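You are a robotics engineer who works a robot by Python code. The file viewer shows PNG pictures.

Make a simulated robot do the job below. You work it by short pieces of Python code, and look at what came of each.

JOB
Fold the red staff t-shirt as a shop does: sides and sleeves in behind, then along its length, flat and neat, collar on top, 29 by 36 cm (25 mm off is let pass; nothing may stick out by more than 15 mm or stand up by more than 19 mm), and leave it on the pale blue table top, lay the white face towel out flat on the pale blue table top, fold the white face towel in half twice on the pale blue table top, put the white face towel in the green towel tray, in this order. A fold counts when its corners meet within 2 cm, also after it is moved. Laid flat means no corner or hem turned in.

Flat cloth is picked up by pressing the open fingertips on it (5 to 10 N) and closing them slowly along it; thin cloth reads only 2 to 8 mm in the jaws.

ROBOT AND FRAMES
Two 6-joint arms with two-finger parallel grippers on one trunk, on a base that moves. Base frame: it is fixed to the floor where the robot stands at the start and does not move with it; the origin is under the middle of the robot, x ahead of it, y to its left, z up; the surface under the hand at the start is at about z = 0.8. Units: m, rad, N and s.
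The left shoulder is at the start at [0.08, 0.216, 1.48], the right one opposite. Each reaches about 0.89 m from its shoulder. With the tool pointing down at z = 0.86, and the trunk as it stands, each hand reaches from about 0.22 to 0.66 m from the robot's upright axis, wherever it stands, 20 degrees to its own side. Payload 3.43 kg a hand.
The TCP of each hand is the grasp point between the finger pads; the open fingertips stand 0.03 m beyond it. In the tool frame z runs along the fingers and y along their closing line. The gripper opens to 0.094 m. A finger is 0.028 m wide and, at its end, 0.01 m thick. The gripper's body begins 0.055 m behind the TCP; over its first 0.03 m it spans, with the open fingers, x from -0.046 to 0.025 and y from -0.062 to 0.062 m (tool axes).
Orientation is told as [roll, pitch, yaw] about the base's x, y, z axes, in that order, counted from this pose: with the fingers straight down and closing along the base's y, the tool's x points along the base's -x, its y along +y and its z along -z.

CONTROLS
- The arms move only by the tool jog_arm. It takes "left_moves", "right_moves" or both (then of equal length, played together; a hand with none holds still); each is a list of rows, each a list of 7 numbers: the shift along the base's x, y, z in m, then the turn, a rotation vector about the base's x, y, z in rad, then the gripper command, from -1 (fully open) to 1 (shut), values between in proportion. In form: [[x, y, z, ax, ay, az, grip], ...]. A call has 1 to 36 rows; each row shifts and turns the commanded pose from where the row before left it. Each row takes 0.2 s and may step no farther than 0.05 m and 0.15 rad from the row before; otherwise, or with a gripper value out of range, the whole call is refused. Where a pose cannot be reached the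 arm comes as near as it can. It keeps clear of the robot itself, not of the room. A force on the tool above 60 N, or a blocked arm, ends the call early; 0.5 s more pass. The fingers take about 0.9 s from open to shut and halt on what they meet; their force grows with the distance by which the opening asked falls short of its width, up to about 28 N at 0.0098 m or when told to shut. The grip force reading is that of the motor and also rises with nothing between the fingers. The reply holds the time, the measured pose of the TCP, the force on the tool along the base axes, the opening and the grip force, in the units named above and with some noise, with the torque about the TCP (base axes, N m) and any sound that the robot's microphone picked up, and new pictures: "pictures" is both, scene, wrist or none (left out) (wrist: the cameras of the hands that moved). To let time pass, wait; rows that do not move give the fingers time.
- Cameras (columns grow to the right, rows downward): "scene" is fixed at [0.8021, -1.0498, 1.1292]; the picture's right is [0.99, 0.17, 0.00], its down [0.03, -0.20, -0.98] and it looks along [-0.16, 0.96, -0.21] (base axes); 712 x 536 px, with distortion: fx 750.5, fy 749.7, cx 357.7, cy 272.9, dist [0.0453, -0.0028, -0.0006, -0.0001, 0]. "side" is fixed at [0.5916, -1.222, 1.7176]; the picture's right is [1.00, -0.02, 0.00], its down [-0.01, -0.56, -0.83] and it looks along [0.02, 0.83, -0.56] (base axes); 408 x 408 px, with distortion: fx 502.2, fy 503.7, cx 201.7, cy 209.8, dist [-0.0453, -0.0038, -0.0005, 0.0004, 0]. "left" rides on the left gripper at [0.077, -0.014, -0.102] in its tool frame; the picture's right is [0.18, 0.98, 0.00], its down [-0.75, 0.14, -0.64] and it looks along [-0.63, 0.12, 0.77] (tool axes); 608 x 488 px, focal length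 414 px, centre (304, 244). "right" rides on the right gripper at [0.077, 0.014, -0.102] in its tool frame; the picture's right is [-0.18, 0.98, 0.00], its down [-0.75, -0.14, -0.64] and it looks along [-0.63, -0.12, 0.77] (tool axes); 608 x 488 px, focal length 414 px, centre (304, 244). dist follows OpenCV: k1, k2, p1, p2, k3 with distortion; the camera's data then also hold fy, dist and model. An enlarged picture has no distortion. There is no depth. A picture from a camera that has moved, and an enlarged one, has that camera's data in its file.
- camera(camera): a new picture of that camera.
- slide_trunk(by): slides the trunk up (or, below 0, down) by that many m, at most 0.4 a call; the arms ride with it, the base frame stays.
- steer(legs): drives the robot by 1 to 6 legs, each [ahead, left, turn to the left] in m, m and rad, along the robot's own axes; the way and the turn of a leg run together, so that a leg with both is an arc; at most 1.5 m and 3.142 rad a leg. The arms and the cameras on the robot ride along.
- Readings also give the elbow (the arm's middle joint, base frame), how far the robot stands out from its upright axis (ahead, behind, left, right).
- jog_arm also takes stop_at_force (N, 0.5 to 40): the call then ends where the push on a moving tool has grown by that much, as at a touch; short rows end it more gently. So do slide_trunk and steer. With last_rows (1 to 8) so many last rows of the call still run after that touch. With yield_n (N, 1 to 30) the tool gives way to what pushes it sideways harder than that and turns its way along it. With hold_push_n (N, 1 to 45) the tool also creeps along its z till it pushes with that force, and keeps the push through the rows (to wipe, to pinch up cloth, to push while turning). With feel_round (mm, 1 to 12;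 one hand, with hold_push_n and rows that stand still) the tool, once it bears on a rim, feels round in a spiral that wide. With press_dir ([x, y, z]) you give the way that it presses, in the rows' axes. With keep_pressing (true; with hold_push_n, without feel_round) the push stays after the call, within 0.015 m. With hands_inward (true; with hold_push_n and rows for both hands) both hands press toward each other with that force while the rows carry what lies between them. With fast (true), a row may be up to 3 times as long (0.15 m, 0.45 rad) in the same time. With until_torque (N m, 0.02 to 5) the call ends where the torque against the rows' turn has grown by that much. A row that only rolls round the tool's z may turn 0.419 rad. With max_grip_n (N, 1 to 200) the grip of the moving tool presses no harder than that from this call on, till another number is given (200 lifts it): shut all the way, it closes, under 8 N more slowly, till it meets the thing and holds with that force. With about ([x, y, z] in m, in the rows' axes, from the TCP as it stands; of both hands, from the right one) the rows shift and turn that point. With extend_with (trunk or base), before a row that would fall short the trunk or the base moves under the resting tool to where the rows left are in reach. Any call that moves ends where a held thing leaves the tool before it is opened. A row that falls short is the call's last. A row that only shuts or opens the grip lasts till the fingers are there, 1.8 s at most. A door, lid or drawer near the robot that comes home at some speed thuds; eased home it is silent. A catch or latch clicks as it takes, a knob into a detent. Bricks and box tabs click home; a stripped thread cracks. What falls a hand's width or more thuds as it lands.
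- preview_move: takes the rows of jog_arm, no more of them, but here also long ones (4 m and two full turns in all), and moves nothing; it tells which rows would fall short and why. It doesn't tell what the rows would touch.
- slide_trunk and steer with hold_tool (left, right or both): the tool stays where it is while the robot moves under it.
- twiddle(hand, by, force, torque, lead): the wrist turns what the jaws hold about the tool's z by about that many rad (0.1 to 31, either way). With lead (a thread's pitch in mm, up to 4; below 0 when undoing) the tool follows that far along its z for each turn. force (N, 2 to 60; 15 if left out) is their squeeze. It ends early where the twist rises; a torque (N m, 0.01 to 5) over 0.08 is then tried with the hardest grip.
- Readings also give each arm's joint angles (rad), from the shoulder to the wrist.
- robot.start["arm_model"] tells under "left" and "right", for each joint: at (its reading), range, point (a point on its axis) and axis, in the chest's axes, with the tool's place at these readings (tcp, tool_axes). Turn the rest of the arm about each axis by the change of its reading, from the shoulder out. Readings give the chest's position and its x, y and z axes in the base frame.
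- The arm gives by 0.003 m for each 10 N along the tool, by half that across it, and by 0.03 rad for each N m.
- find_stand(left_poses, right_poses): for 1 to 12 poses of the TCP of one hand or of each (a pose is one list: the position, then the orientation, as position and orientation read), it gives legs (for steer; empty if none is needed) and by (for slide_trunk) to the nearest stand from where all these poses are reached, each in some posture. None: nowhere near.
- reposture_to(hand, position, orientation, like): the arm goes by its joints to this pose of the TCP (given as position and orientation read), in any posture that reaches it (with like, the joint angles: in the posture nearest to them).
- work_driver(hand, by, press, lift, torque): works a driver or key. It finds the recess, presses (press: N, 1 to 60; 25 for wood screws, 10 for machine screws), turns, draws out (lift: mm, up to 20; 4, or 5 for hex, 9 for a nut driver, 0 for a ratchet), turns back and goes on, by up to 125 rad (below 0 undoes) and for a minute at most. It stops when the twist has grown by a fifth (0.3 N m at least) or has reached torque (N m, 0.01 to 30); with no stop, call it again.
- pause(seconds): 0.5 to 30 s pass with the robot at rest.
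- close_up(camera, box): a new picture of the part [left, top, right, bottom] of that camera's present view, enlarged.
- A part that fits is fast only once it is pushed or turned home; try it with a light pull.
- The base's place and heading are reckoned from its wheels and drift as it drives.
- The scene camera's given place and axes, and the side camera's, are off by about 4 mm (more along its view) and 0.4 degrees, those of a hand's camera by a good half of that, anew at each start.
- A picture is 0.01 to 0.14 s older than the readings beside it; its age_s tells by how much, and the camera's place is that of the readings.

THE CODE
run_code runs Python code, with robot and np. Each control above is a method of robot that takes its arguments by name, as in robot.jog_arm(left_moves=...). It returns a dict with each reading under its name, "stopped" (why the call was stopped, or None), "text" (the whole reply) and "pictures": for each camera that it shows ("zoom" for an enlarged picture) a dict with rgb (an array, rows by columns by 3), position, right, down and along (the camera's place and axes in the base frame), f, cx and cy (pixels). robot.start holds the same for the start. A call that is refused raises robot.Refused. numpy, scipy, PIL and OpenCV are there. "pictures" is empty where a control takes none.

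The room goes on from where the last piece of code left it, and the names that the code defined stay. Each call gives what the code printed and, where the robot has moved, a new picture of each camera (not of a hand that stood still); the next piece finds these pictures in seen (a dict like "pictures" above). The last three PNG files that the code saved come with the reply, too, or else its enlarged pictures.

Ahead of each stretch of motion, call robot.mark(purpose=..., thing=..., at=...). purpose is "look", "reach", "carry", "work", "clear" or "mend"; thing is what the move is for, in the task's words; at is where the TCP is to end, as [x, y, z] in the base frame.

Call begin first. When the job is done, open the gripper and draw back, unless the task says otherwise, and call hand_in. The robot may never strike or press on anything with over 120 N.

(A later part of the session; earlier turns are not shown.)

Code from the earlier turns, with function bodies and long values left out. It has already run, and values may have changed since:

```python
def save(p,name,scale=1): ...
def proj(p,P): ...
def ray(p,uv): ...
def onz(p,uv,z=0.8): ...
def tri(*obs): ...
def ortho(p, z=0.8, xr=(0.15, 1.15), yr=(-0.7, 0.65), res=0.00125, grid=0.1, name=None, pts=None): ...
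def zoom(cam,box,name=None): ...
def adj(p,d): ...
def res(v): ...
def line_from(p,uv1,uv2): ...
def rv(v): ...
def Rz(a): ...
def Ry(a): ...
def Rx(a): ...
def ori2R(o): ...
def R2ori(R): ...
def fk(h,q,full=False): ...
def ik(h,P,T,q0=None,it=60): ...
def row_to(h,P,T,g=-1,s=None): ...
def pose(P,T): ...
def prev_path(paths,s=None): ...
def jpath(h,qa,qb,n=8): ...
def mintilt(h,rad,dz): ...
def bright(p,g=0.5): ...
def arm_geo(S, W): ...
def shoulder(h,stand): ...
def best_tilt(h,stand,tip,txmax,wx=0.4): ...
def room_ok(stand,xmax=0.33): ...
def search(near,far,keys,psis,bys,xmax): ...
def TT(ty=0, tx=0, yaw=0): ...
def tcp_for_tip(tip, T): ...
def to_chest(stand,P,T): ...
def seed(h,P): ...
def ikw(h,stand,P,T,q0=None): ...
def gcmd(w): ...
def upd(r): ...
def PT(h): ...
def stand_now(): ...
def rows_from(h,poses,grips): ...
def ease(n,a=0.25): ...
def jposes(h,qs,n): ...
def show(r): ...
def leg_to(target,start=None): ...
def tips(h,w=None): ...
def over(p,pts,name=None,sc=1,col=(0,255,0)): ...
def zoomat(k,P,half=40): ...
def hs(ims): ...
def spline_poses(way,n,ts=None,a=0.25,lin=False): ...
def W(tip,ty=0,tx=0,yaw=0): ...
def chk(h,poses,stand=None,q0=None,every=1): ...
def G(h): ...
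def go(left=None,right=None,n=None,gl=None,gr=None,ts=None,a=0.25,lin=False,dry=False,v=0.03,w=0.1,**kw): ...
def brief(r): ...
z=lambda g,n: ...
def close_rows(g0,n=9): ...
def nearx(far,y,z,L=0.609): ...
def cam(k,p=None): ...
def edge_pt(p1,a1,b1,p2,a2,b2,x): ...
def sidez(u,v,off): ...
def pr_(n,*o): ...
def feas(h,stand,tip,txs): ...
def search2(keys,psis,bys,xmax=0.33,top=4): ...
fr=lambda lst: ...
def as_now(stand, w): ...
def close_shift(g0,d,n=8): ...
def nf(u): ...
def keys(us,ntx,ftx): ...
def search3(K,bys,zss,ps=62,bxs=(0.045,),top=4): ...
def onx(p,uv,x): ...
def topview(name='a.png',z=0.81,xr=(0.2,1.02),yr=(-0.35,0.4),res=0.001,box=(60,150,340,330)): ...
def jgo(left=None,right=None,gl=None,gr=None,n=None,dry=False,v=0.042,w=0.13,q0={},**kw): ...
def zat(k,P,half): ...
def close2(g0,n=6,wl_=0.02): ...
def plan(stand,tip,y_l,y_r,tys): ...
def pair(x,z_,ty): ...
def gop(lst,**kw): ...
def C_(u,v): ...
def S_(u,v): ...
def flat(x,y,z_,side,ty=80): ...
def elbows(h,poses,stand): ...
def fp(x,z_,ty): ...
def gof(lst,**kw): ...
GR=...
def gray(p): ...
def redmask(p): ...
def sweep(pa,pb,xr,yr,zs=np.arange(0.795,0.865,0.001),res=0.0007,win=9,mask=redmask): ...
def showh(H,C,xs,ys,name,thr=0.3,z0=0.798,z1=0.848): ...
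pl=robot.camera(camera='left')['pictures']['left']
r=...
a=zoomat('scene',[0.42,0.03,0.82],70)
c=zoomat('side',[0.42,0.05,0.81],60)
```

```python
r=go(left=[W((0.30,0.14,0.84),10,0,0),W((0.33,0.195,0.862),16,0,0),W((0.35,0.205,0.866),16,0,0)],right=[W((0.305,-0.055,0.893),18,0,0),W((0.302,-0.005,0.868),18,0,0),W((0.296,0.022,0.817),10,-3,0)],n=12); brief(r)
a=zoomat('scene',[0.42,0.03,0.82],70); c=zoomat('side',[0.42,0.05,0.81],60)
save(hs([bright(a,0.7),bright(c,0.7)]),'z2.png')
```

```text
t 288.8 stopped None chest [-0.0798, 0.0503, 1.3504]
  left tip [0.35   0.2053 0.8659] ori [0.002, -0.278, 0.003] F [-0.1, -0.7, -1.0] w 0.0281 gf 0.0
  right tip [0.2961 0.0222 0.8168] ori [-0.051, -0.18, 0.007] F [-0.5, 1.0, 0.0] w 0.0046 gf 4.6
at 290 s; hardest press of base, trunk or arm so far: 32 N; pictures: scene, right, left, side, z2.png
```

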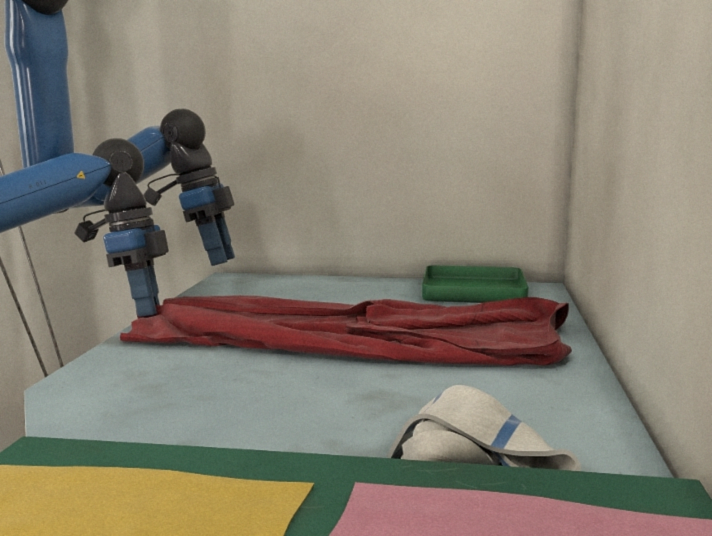

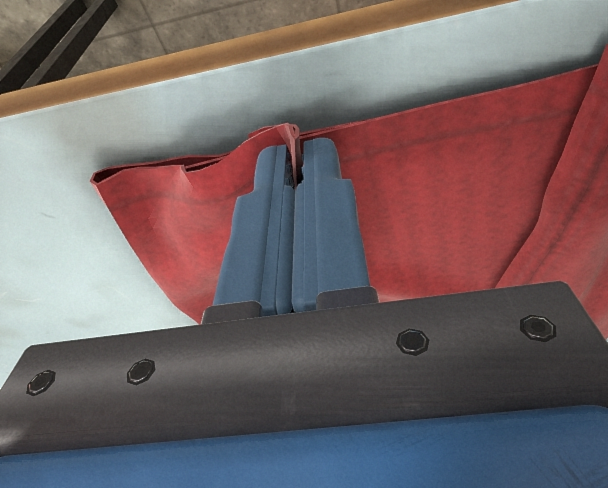

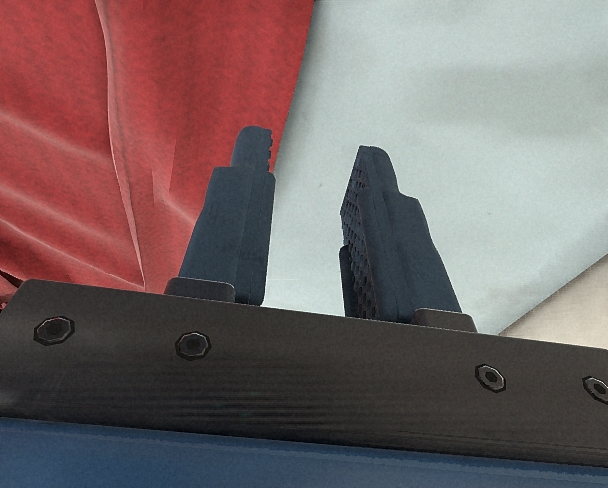

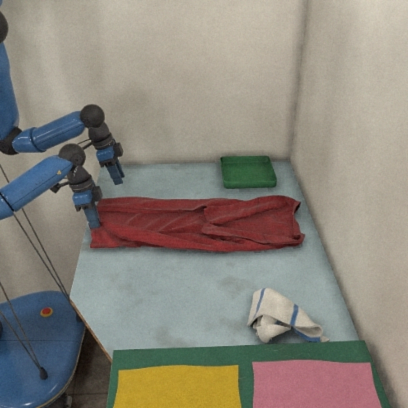

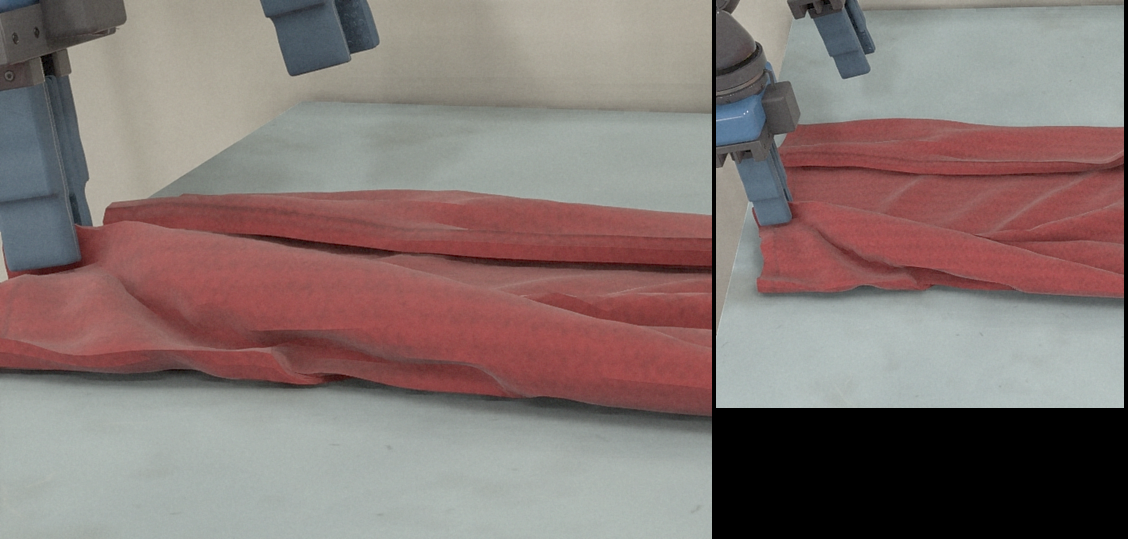

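```python
topview('a.png')
pr=seen['right']; pl=seen['left']
print('R fold corner',onz(pr,(91,179),0.806).round(3),onz(pr,(200,322),0.806).round(3),'L flap edge',onz(pr,(600,60),0.807).round(3),'L fold',onz(pl,(313,0),0.808).round(3),onz(pl,(275,170),0.808).round(3))
save(hs([bright(zoom('right',[70,90,400,330]),0.7),bright(zoomat('scene',[0.55,0.0,0.82],60),0.7)]),'z1.png')
```

```text
R fold corner [ 0.295 -0.068  0.806] [ 0.418 -0.069  0.806] L flap edge [0.276 0.12  0.807] L fold [0.319 0.199 0.808] [0.414 0.196 0.808]
at 295 s; hardest press of base, trunk or arm so far: 32 N; pictures: a.png, z1.png
```

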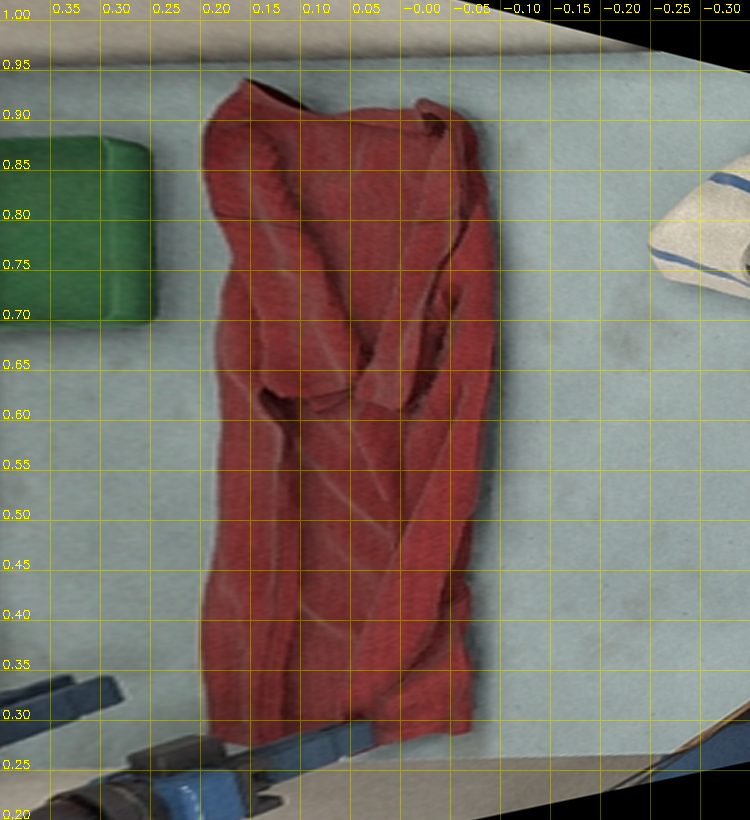

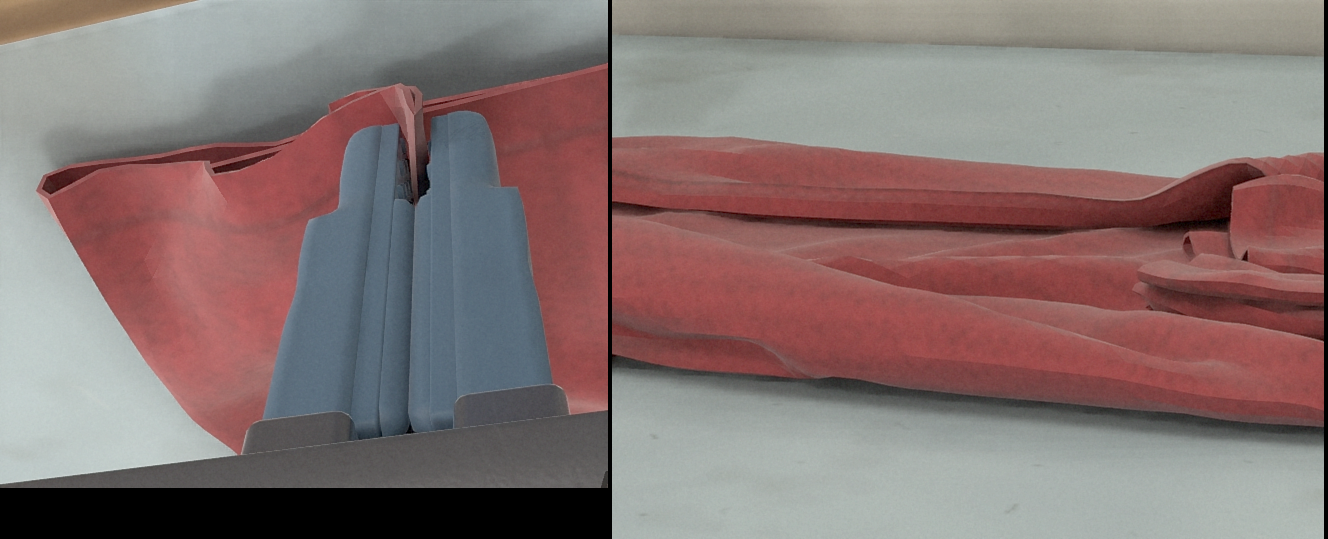

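```python
robot.mark(purpose='work',thing='smooth the side folds of the red staff t-shirt',at=[0.37,-0.005,0.84])
r=upd(robot.jog_arm(right_moves=z(gcmd(0.02),1))); GR['right']=gcmd(0.02)
r=go(right=[W((0.297,0.032,0.815),6,0,0),W((0.298,0.040,0.8075),3,0,0)],n=4); brief(r)
r=go(right=[W((0.305,0.035,0.84),10,0,0),W((0.345,0.0,0.86),14,0,0)],n=6,gr=gcmd(0.013)); brief(r)
a=zoomat('scene',[0.42,0.03,0.82],70); c=zoomat('side',[0.42,0.05,0.81],60)
save(hs([bright(a,0.7),bright(c,0.7)]),'z2.png')
```

```text
t 302.2 stopped None chest [-0.0799, 0.0502, 1.3504]
  left tip [0.3497 0.2052 0.8658] ori [0.002, -0.278, 0.003] F [-0.3, -0.9, -0.9] w 0.0281 gf 0.1
  right tip [0.2982 0.0396 0.8076] ori [-0.002, -0.049, -0.002] F [0.1, 1.2, -0.9] w 0.0197 gf 0.0
t 304.0 stopped None chest [-0.0801, 0.0504, 1.3504]
  left tip [0.3496 0.2053 0.8659] ori [0.002, -0.278, 0.003] F [-0.2, -0.9, -0.8] w 0.0281 gf 0.2
  right tip [3.444e-01 4.000e-04 8.601e-01] ori [0.003, -0.246, -0.002] F [-0.5, 1.7, -1.2] w 0.0135 gf 0.0
at 304 s; hardest press of base, trunk or arm so far: 32 N; pictures: scene, right, side, z2.png
```

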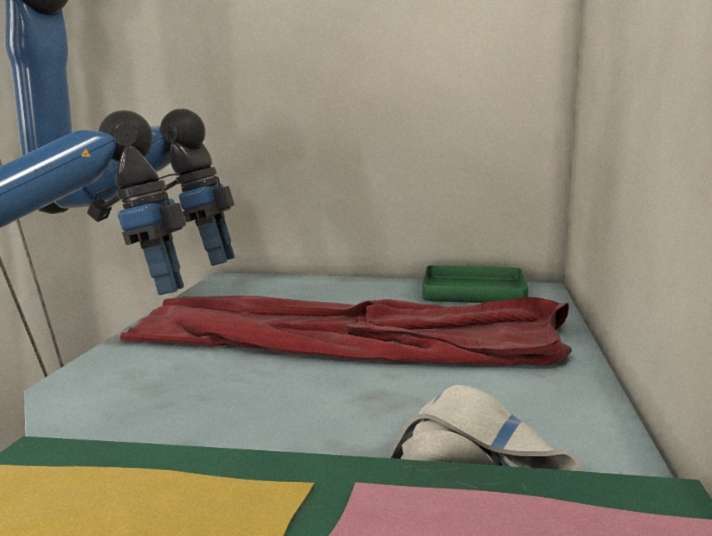

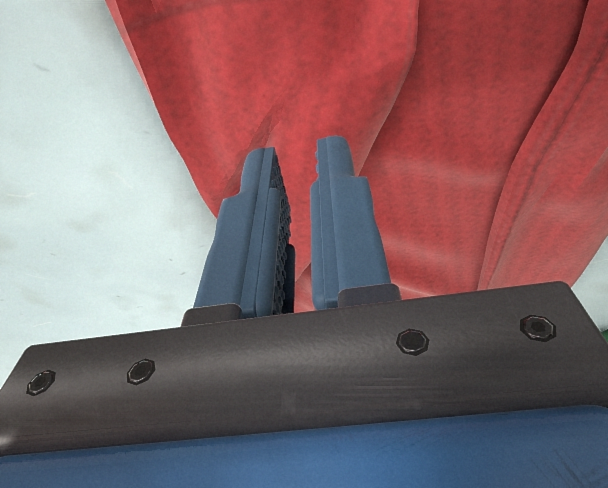

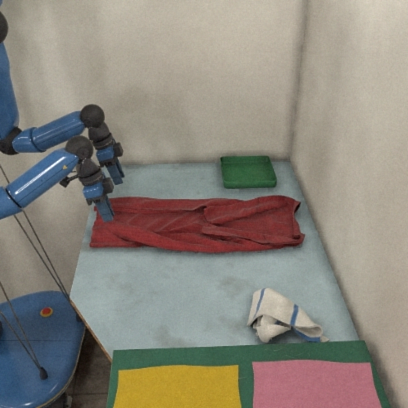

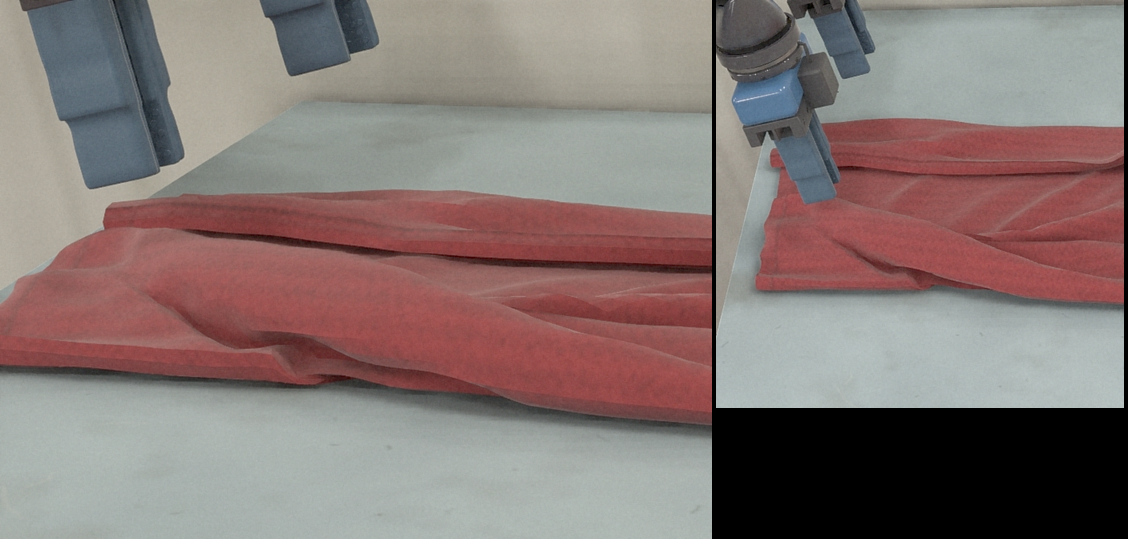

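```python
r=go(right=[W((0.385,-0.05,0.862),12,0,45),W((0.415,-0.082,0.835),4,-4,85),W((0.418,-0.075,0.8135),0,-6,90),W((0.418,-0.045,0.8125),0,-6,90),W((0.418,-0.015,0.8115),0,-6,90)],gr=gcmd(0.036),n=22,ts=[0,0.27,0.52,0.68,0.84,1.0],a=0.15); brief(r)
a=zoomat('scene',[0.42,0.03,0.82],70); c=zoomat('side',[0.42,0.05,0.81],60)
save(hs([bright(a,0.7),bright(c,0.7)]),'z2.png')
```

```text
Traceback (most recent call last):
  File "code116", line 1, in <module>
    r=go(right=[W((0.385,-0.05,0.862),12,0,45),W((0.415,-0.082,0.835),4,-4,85),W((0.418,-0.075,0.8135),0,-6,90),W((0.418,-0.045,0.8125),0,-6,90),W((0.418,-0.015,0.8115),0,-6,90)],gr=gcmd(0.036),n=22,ts=[0,0.27,0.52,0.68,0.84,1.0],a=0.15); brief(r)
  File "code22", line 26, in go
    r=upd(robot.jog_arm(**args,**kw))
          ~~~~~~~~~~~~~^^^^^^^^^^^^^
Refused: row 7 steps farther than a row can; nothing moved
at 304 s; hardest press of base, trunk or arm so far: 32 N; pictures: scene, side
```

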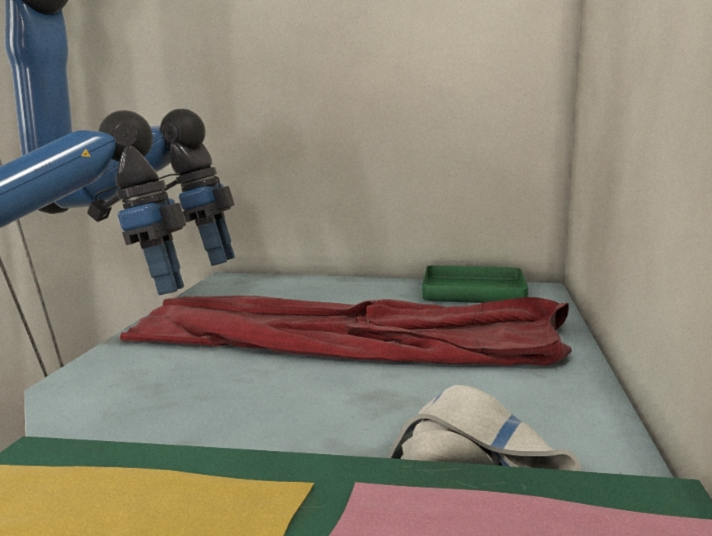

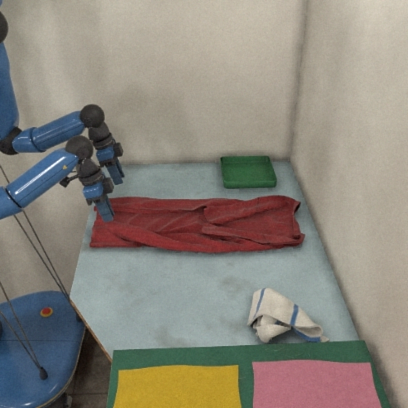

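```python
r=go(right=[W((0.385,-0.05,0.862),12,0,45),W((0.415,-0.082,0.835),4,-4,85),W((0.418,-0.075,0.8135),0,-6,90),W((0.418,-0.045,0.8125),0,-6,90),W((0.418,-0.015,0.8115),0,-6,90)],gr=gcmd(0.036),ts=[0,0.3,0.58,0.72,0.86,1.0],a=0.15,w=0.145); brief(r)
a=zoomat('scene',[0.42,0.03,0.82],70); c=zoomat('side',[0.42,0.05,0.81],60)
save(hs([bright(a,0.7),bright(c,0.7)]),'z2.png')
```

```text
t 309.4 stopped None chest [-0.0798, 0.0502, 1.3504]
  left tip [0.3498 0.2052 0.8659] ori [0.002, -0.276, 0.003] F [-0.2, -0.9, -0.9] w 0.0281 gf 0.1
  right tip [ 0.4182 -0.0152  0.8118] ori [-0.002, 0.105, 1.571] F [2.2, -0.7, -2.2] w 0.0362 gf 0.1
at 309 s; hardest press of base, trunk or arm so far: 32 N; pictures: scene, right, side, z2.png
```

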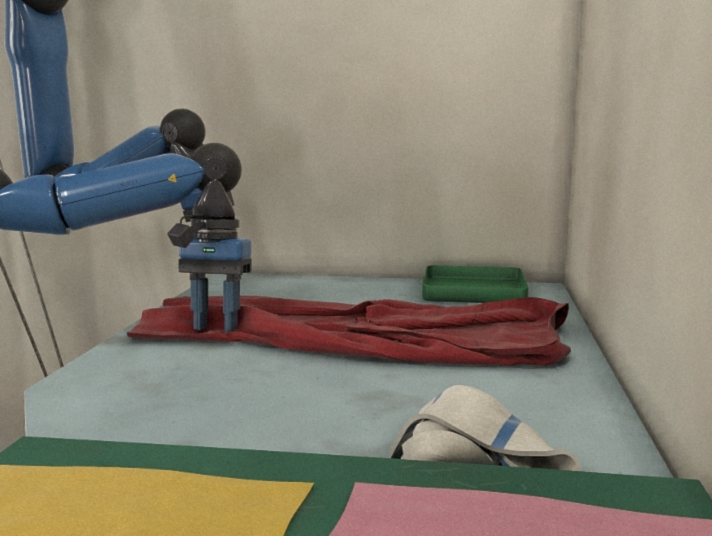

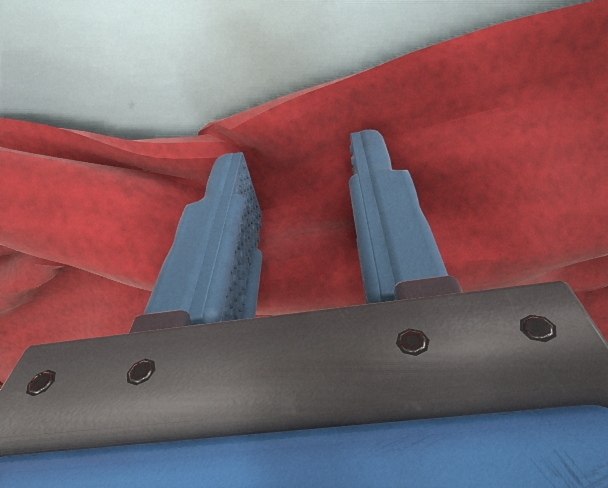

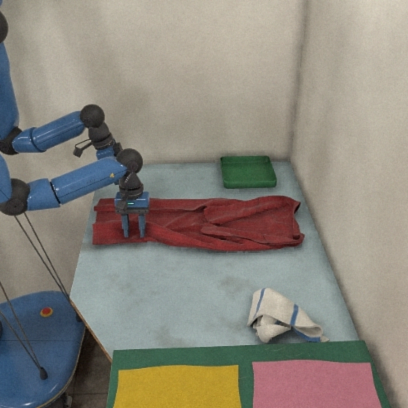

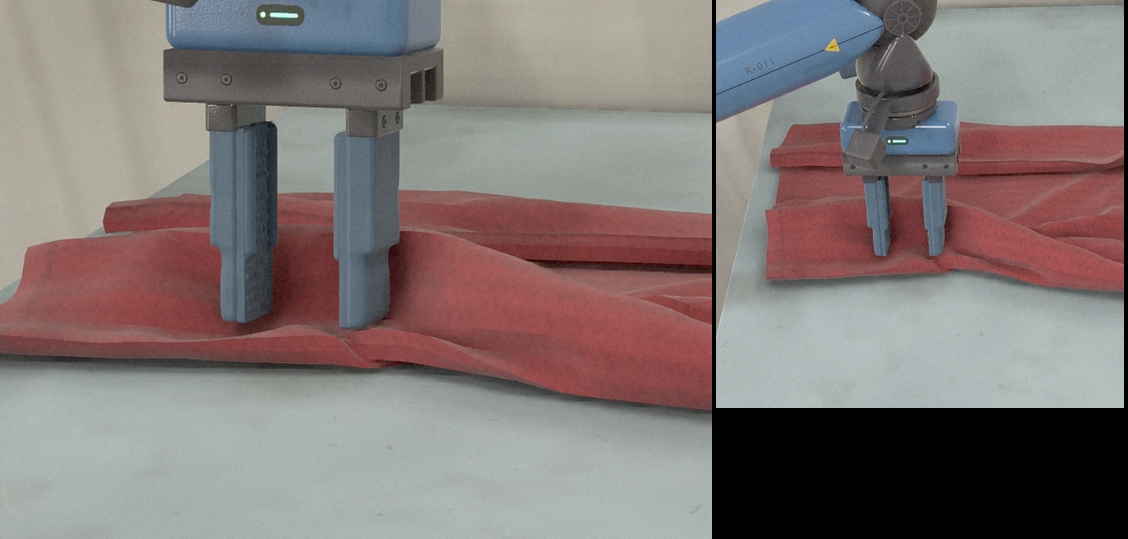

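```python
robot.mark(purpose='mend',thing='right side fold of the red staff t-shirt',at=[0.418,-0.062,0.836])
g=GR['right']
r=upd(robot.jog_arm(right_moves=[[0,0,-0.003,0,0,0,g]]))
rows=z(g,3)+[[0,-0.0072,0,np.radians(2),0,0,g]]*6+z(g,1)
r=upd(robot.jog_arm(right_moves=rows,hold_push_n=5,press_dir=[0,0,-1],keep_pressing=True,about=[0,0,-0.03])); brief(r)
r=go(left=[W((0.385,0.15,0.872),12,-12,-45),W((0.425,0.06,0.868),4,-28,-90)],gl=gcmd(0.04),w=0.145); brief(r)
a=zoomat('scene',[0.45,0.0,0.82],70); c=zoomat('side',[0.45,0.05,0.81],60)
save(hs([bright(a,0.7),bright(c,0.7)]),'z2.png')
```

```text
t 312.3 stopped None chest [-0.0807, 0.0508, 1.3505]
  left tip [0.3492 0.2056 0.8659] ori [0.0, -0.278, 0.003] F [-0.2, -0.8, -0.9] w 0.0281 gf 0.1
  right tip [ 0.4185 -0.0572  0.8022] ori [-0.007, -0.11, 1.572] F [1.1, 5.6, 4.5] w 0.0362 gf 0.0
t 315.6 stopped None chest [-0.0804, 0.0508, 1.3505]
  left tip [0.425  0.0596 0.8686] ori [0.075, -0.49, -1.576] F [1.2, -1.4, 2.0] w 0.0402 gf 0.1
  right tip [ 0.4184 -0.0573  0.8022] ori [-0.005, -0.108, 1.573] F [0.8, 5.7, 4.6] w 0.0362 gf 0.1
at 316 s; hardest press of base, trunk or arm so far: 32 N; pictures: scene, right, left, side, z2.png
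```

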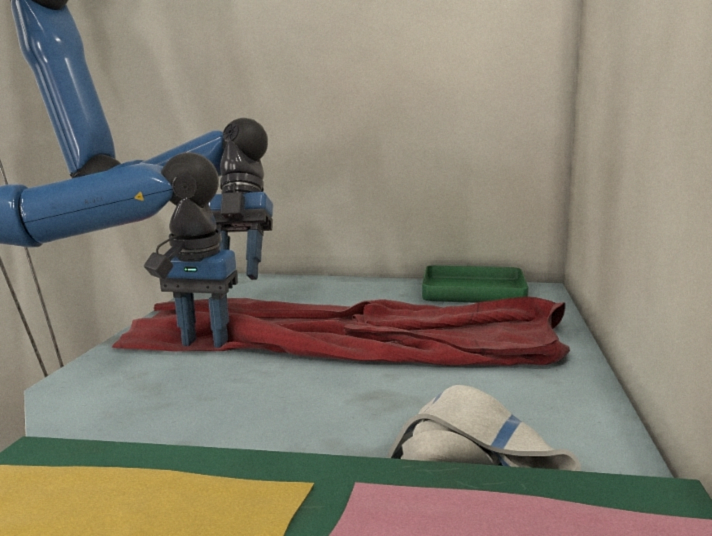

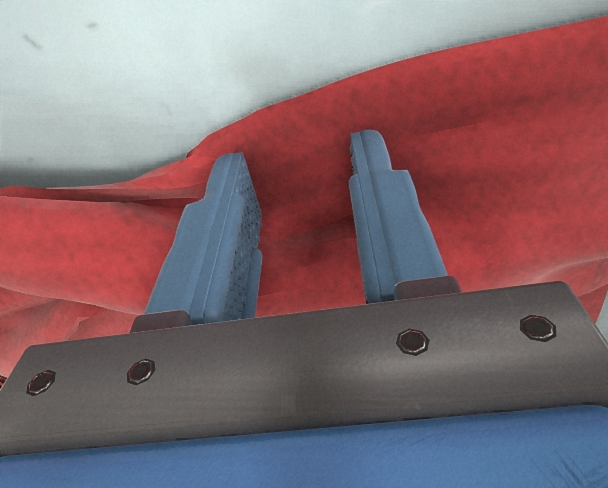

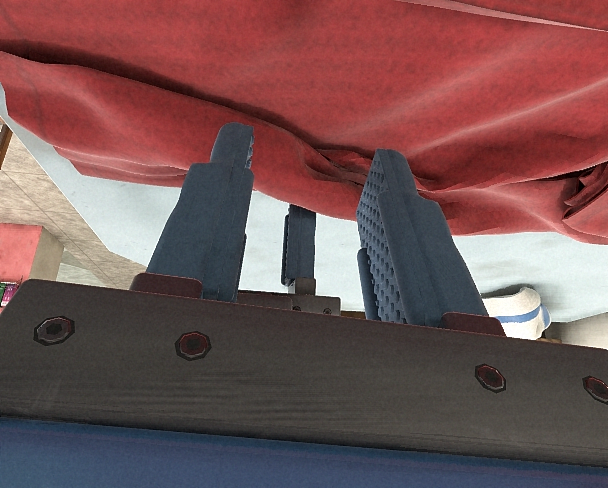

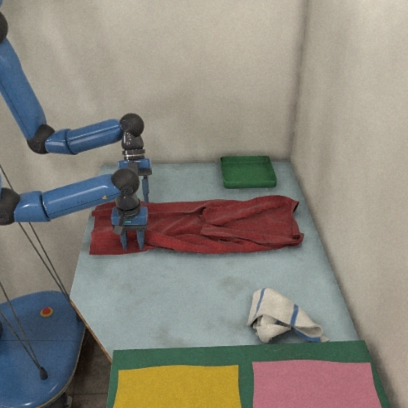

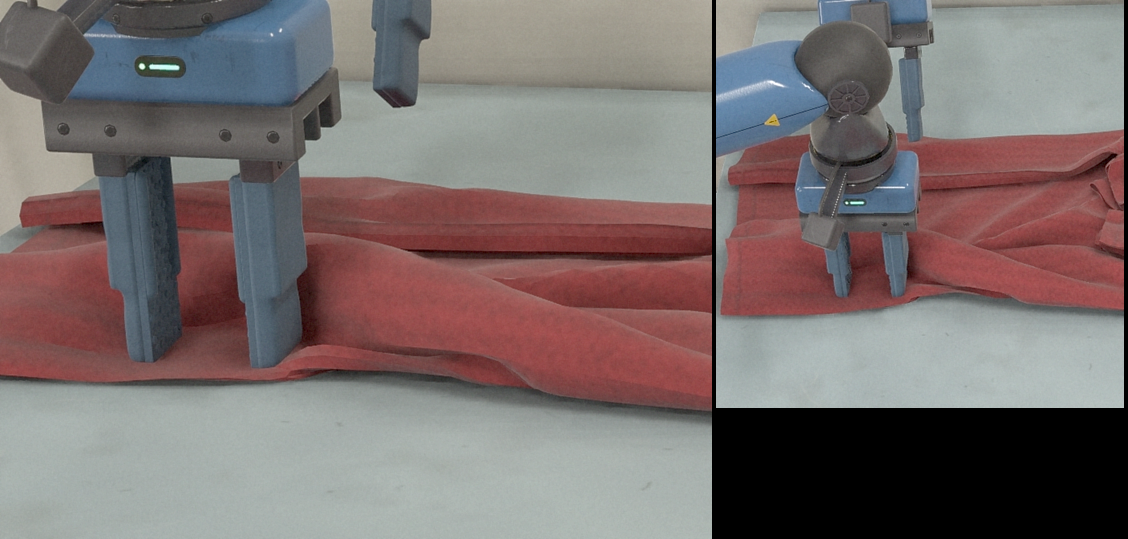

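```python
topview('a.png')
pl=seen['left']
save(hs([bright(zoom('left',[0,0,310,250]),0.8),bright(zoom('left',[290,20,608,275]),0.8)]),'z1.png')
save(ortho(pl,z=0.808,xr=(0.24,0.68),yr=(-0.12,0.2),res=0.0005,grid=0.02),'z3.png')
```

```text
at 316 s; hardest press of base, trunk or arm so far: 32 N; pictures: a.png, z1.png, z3.png
```

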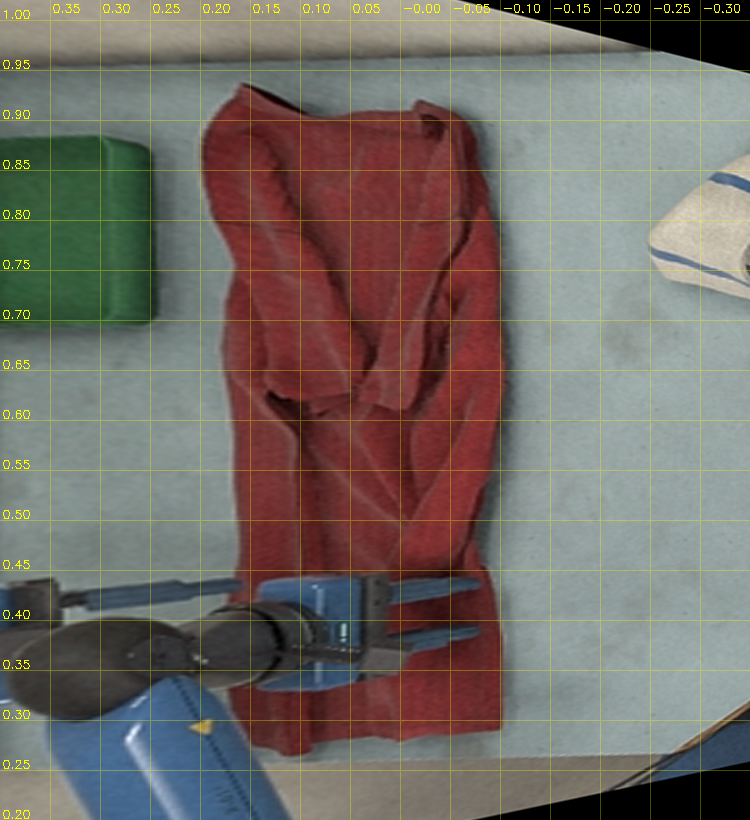

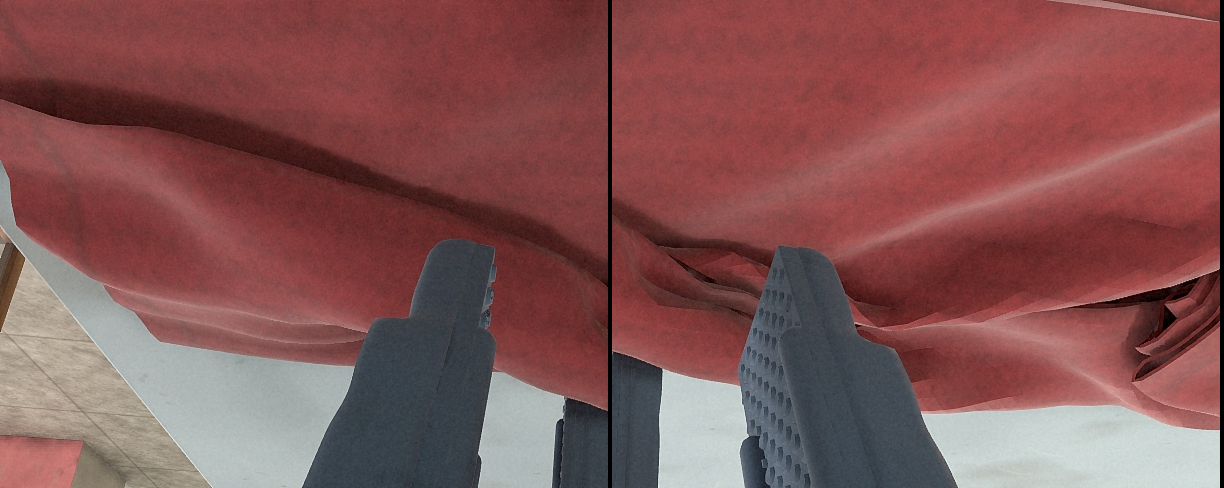

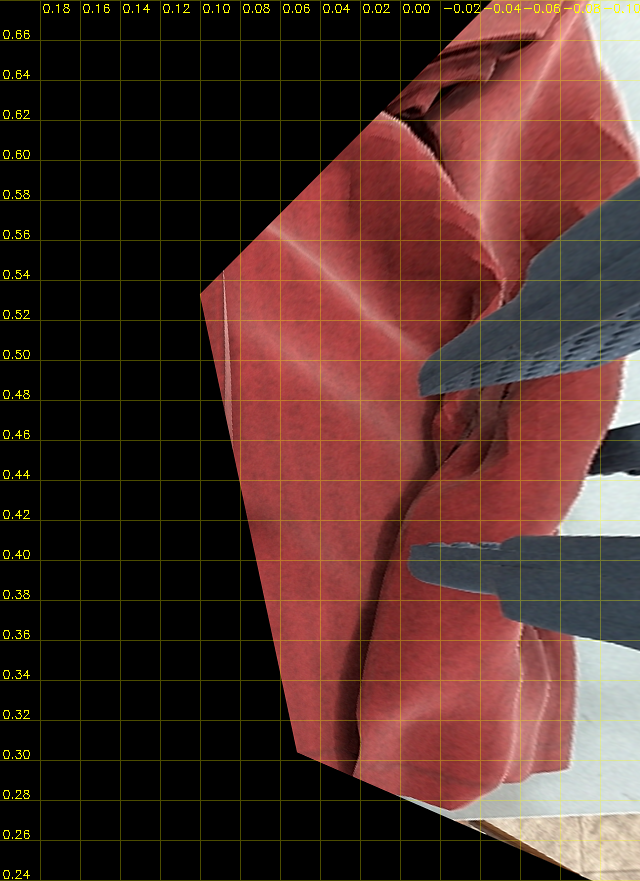

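```python
save(hs([bright(zoom('left',[285,115,395,203]),0.6),bright(zoom('left',[400,140,530,244]),0.6),bright(zoom('left',[490,130,608,225]),0.6)]),'z1.png')
a=zoomat('scene',[0.54,-0.02,0.82],42); c=zoomat('side',[0.54,0.0,0.81],34)
save(hs([bright(a,0.7),bright(c,0.7)]),'z2.png')
```

```text
at 316 s; hardest press of base, trunk or arm so far: 32 N; pictures: z1.png, z2.png
```

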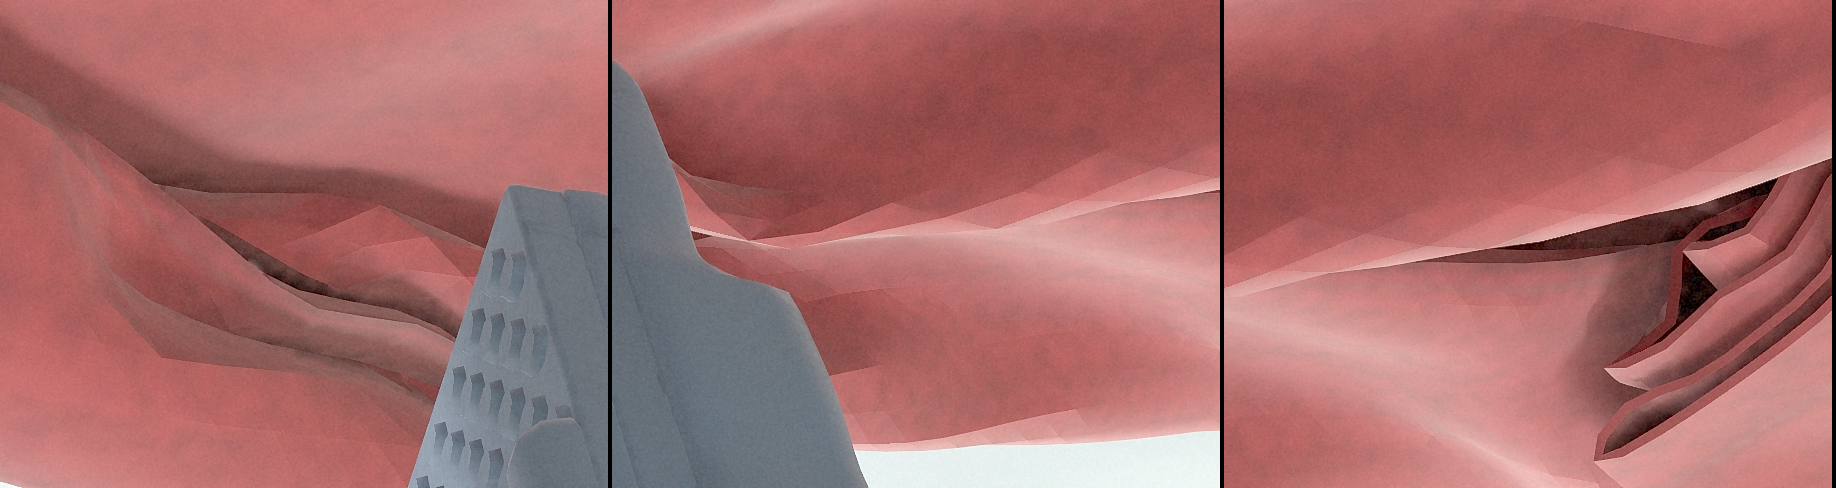

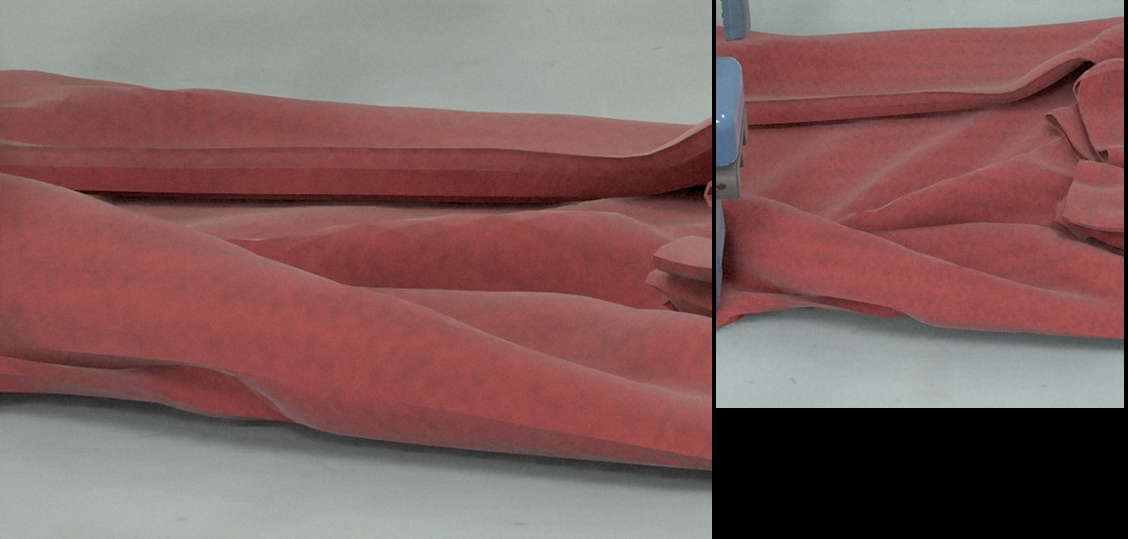

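```python
r=go(left=[W((0.415,0.045,0.872),8,-25,-40),W((0.41,0.022,0.85),4,-25,-5),W((0.41,0.003,0.8185),2,-25,0)],gl=gcmd(0.04),w=0.14,ts=[0,0.42,0.76,1.0]); brief(r)
c=zoomat('side',[0.42,0.0,0.83],40)
save(hs([bright(zoom('left',[170,40,470,280]),0.7),bright(c,0.7)]),'z2.png')
```

```text
t 320.1 stopped None chest [-0.0804, 0.0508, 1.3505]
  left tip [0.4096 0.0022 0.8184] ori [-0.438, -0.031, 0.016] F [1.3, 0.4, 1.9] w 0.0402 gf 0.1
  right tip [ 0.4184 -0.0573  0.8022] ori [-0.005, -0.108, 1.573] F [0.8, 5.6, 4.5] w 0.0362 gf 0.1
at 320 s; hardest press of base, trunk or arm so far: 32 N; pictures: scene, left, side, z2.png
```

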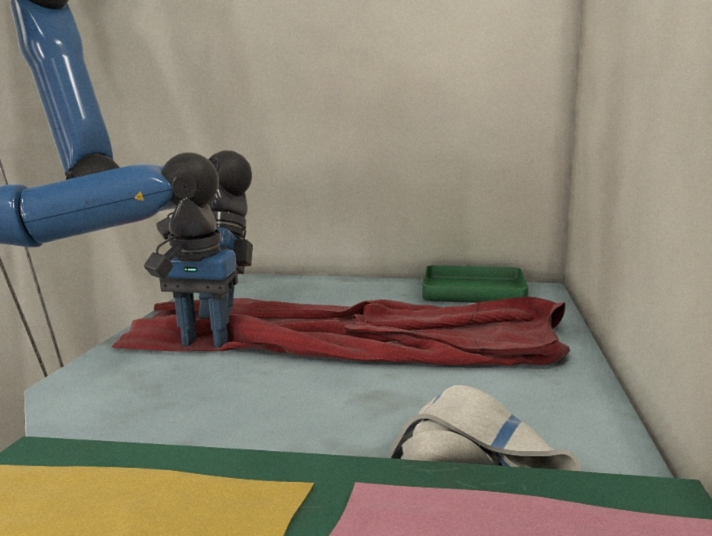

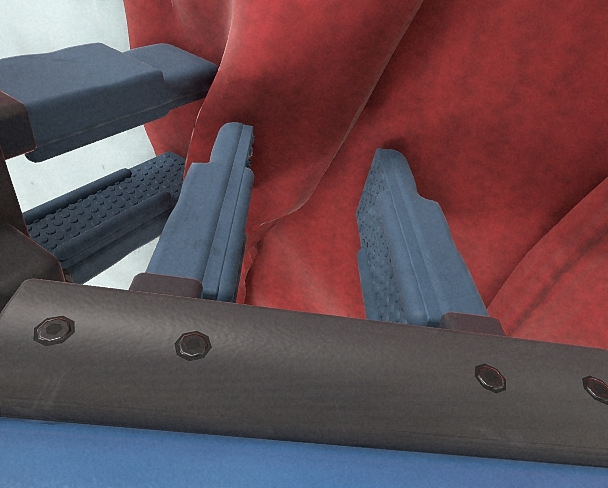

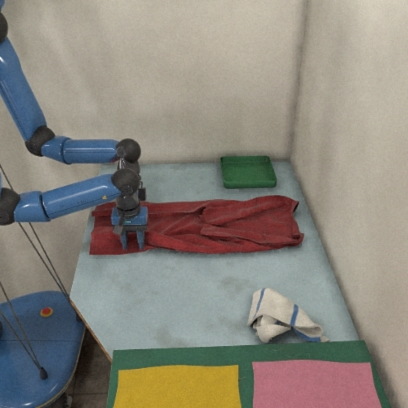

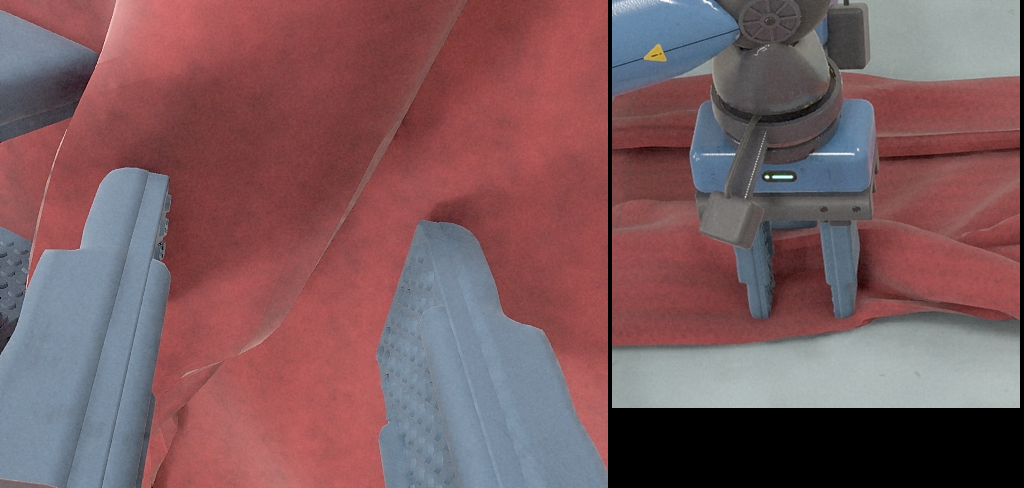

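```python
r=upd(robot.jog_arm(left_moves=[[0,0,0,0,0,0,gcmd(0.026)],[0,0,0,0,0,0,gcmd(0.013)],[0,0,0,0,0,0,1.0],[0,0,0,0,0,0,1.0]])); GR['left']=1.0; brief(r)
k1=zoom('left',[200,70,420,246])
r=go(left=[W((0.41,0.012,0.826),2,-25,0),W((0.41,0.030,0.823),2,-25,0)],n=5); brief(r)
a=zoomat('scene',[0.47,0.0,0.82],70); c=zoomat('side',[0.47,0.03,0.81],60)
save(hs([bright(k1,0.7),bright(a,0.7),bright(c,0.7)]),'z2.png')
```

```text
t 322.7 stopped None chest [-0.0805, 0.0508, 1.3505]
  left tip [0.4094 0.0031 0.8178] ori [-0.442, -0.035, 0.016] F [2.2, -0.2, 1.2] w 0.0019 gf 27.9
  right tip [ 0.4184 -0.0573  0.8022] ori [-0.005, -0.108, 1.573] F [0.9, 5.6, 4.5] w 0.0362 gf 0.0
t 324.2 stopped None chest [-0.0804, 0.0505, 1.3505]
  left tip [0.4107 0.0285 0.8233] ori [-0.436, -0.026, 0.016] F [1.8, -3.2, 1.5] w 0.0019 gf 27.6
  right tip [ 0.4184 -0.0573  0.8022] ori [-0.005, -0.11, 1.573] F [0.7, 6.0, 4.9] w 0.0362 gf 0.1
at 324 s; hardest press of base, trunk or arm so far: 32 N; pictures: scene, left, side, z2.png
```

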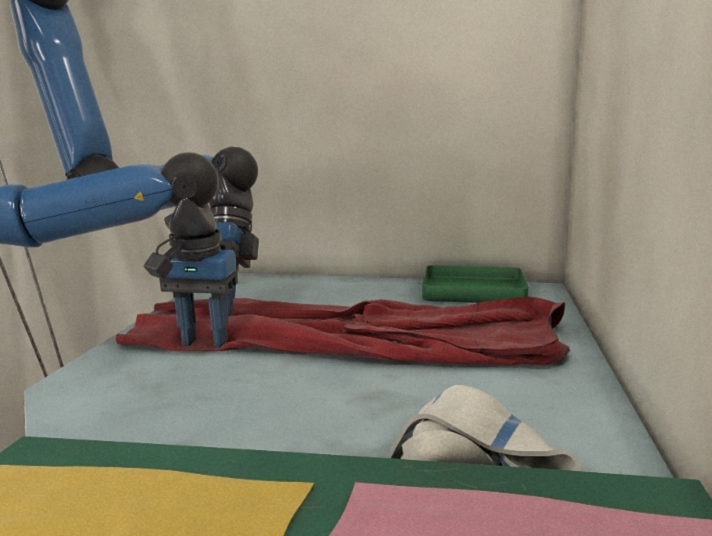

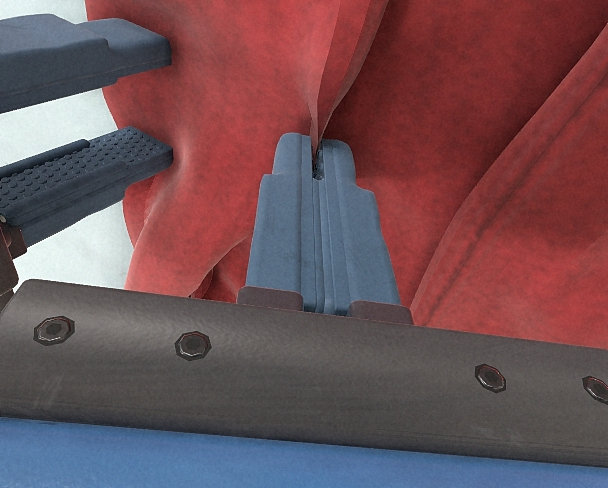

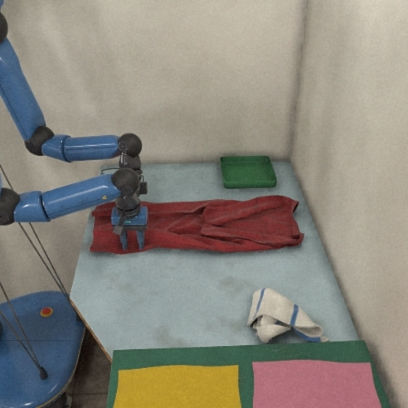

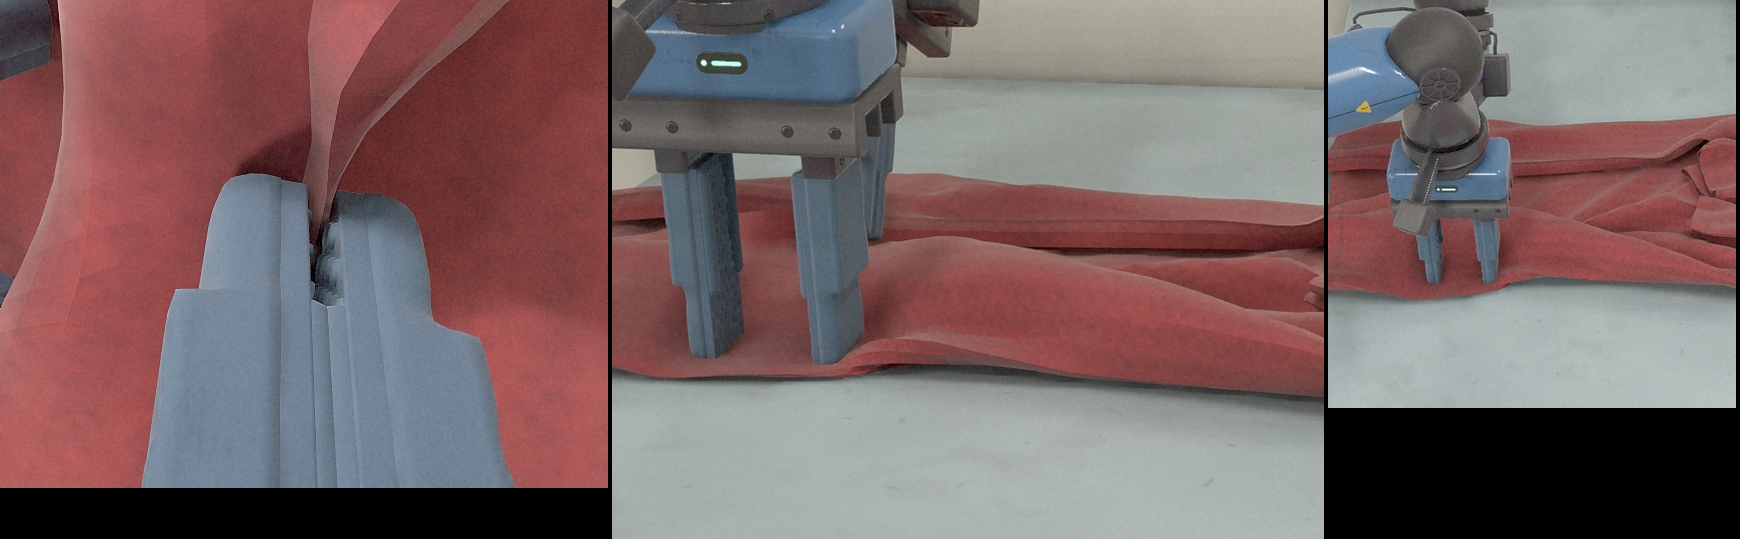

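```python
r=go(left=[W((0.41,0.028,0.816),2,-22,0)],n=2)
r=upd(robot.jog_arm(left_moves=z(gcmd(0.016),1))); GR['left']=gcmd(0.016)
robot.mark(purpose='work',thing='smooth the side folds of the red staff t-shirt',at=[0.52,0.15,0.835])
r=go(left=[W((0.412,0.052,0.8165),2,-20,0),W((0.44,0.11,0.85),6,-14,-35),W((0.515,0.148,0.858),6,-8,-90)],right=[W((0.42,-0.06,0.825),2,6,90),W((0.46,-0.06,0.852),4,8,90),W((0.515,-0.055,0.86),6,8,90)],gl=([0,0.3,1],[GR['left'],GR['left'],gcmd(0.036)]),w=0.145,ts=[0,0.2,0.55,1]); brief(r)
```

```text
t 331.5 stopped None chest [-0.0797, 0.0503, 1.3504]
  left tip [0.5155 0.1473 0.8575] ori [0.11, -0.134, -1.573] F [0.7, -1.3, -0.3] w 0.0359 gf 0.1
  right tip [ 0.5151 -0.0559  0.8564] ori [-0.1, -0.136, 1.569] F [0.8, -0.6, -0.7] w 0.0365 gf 0.0
at 332 s; hardest press of base, trunk or arm so far: 32 N; pictures: scene, right, left, side
```

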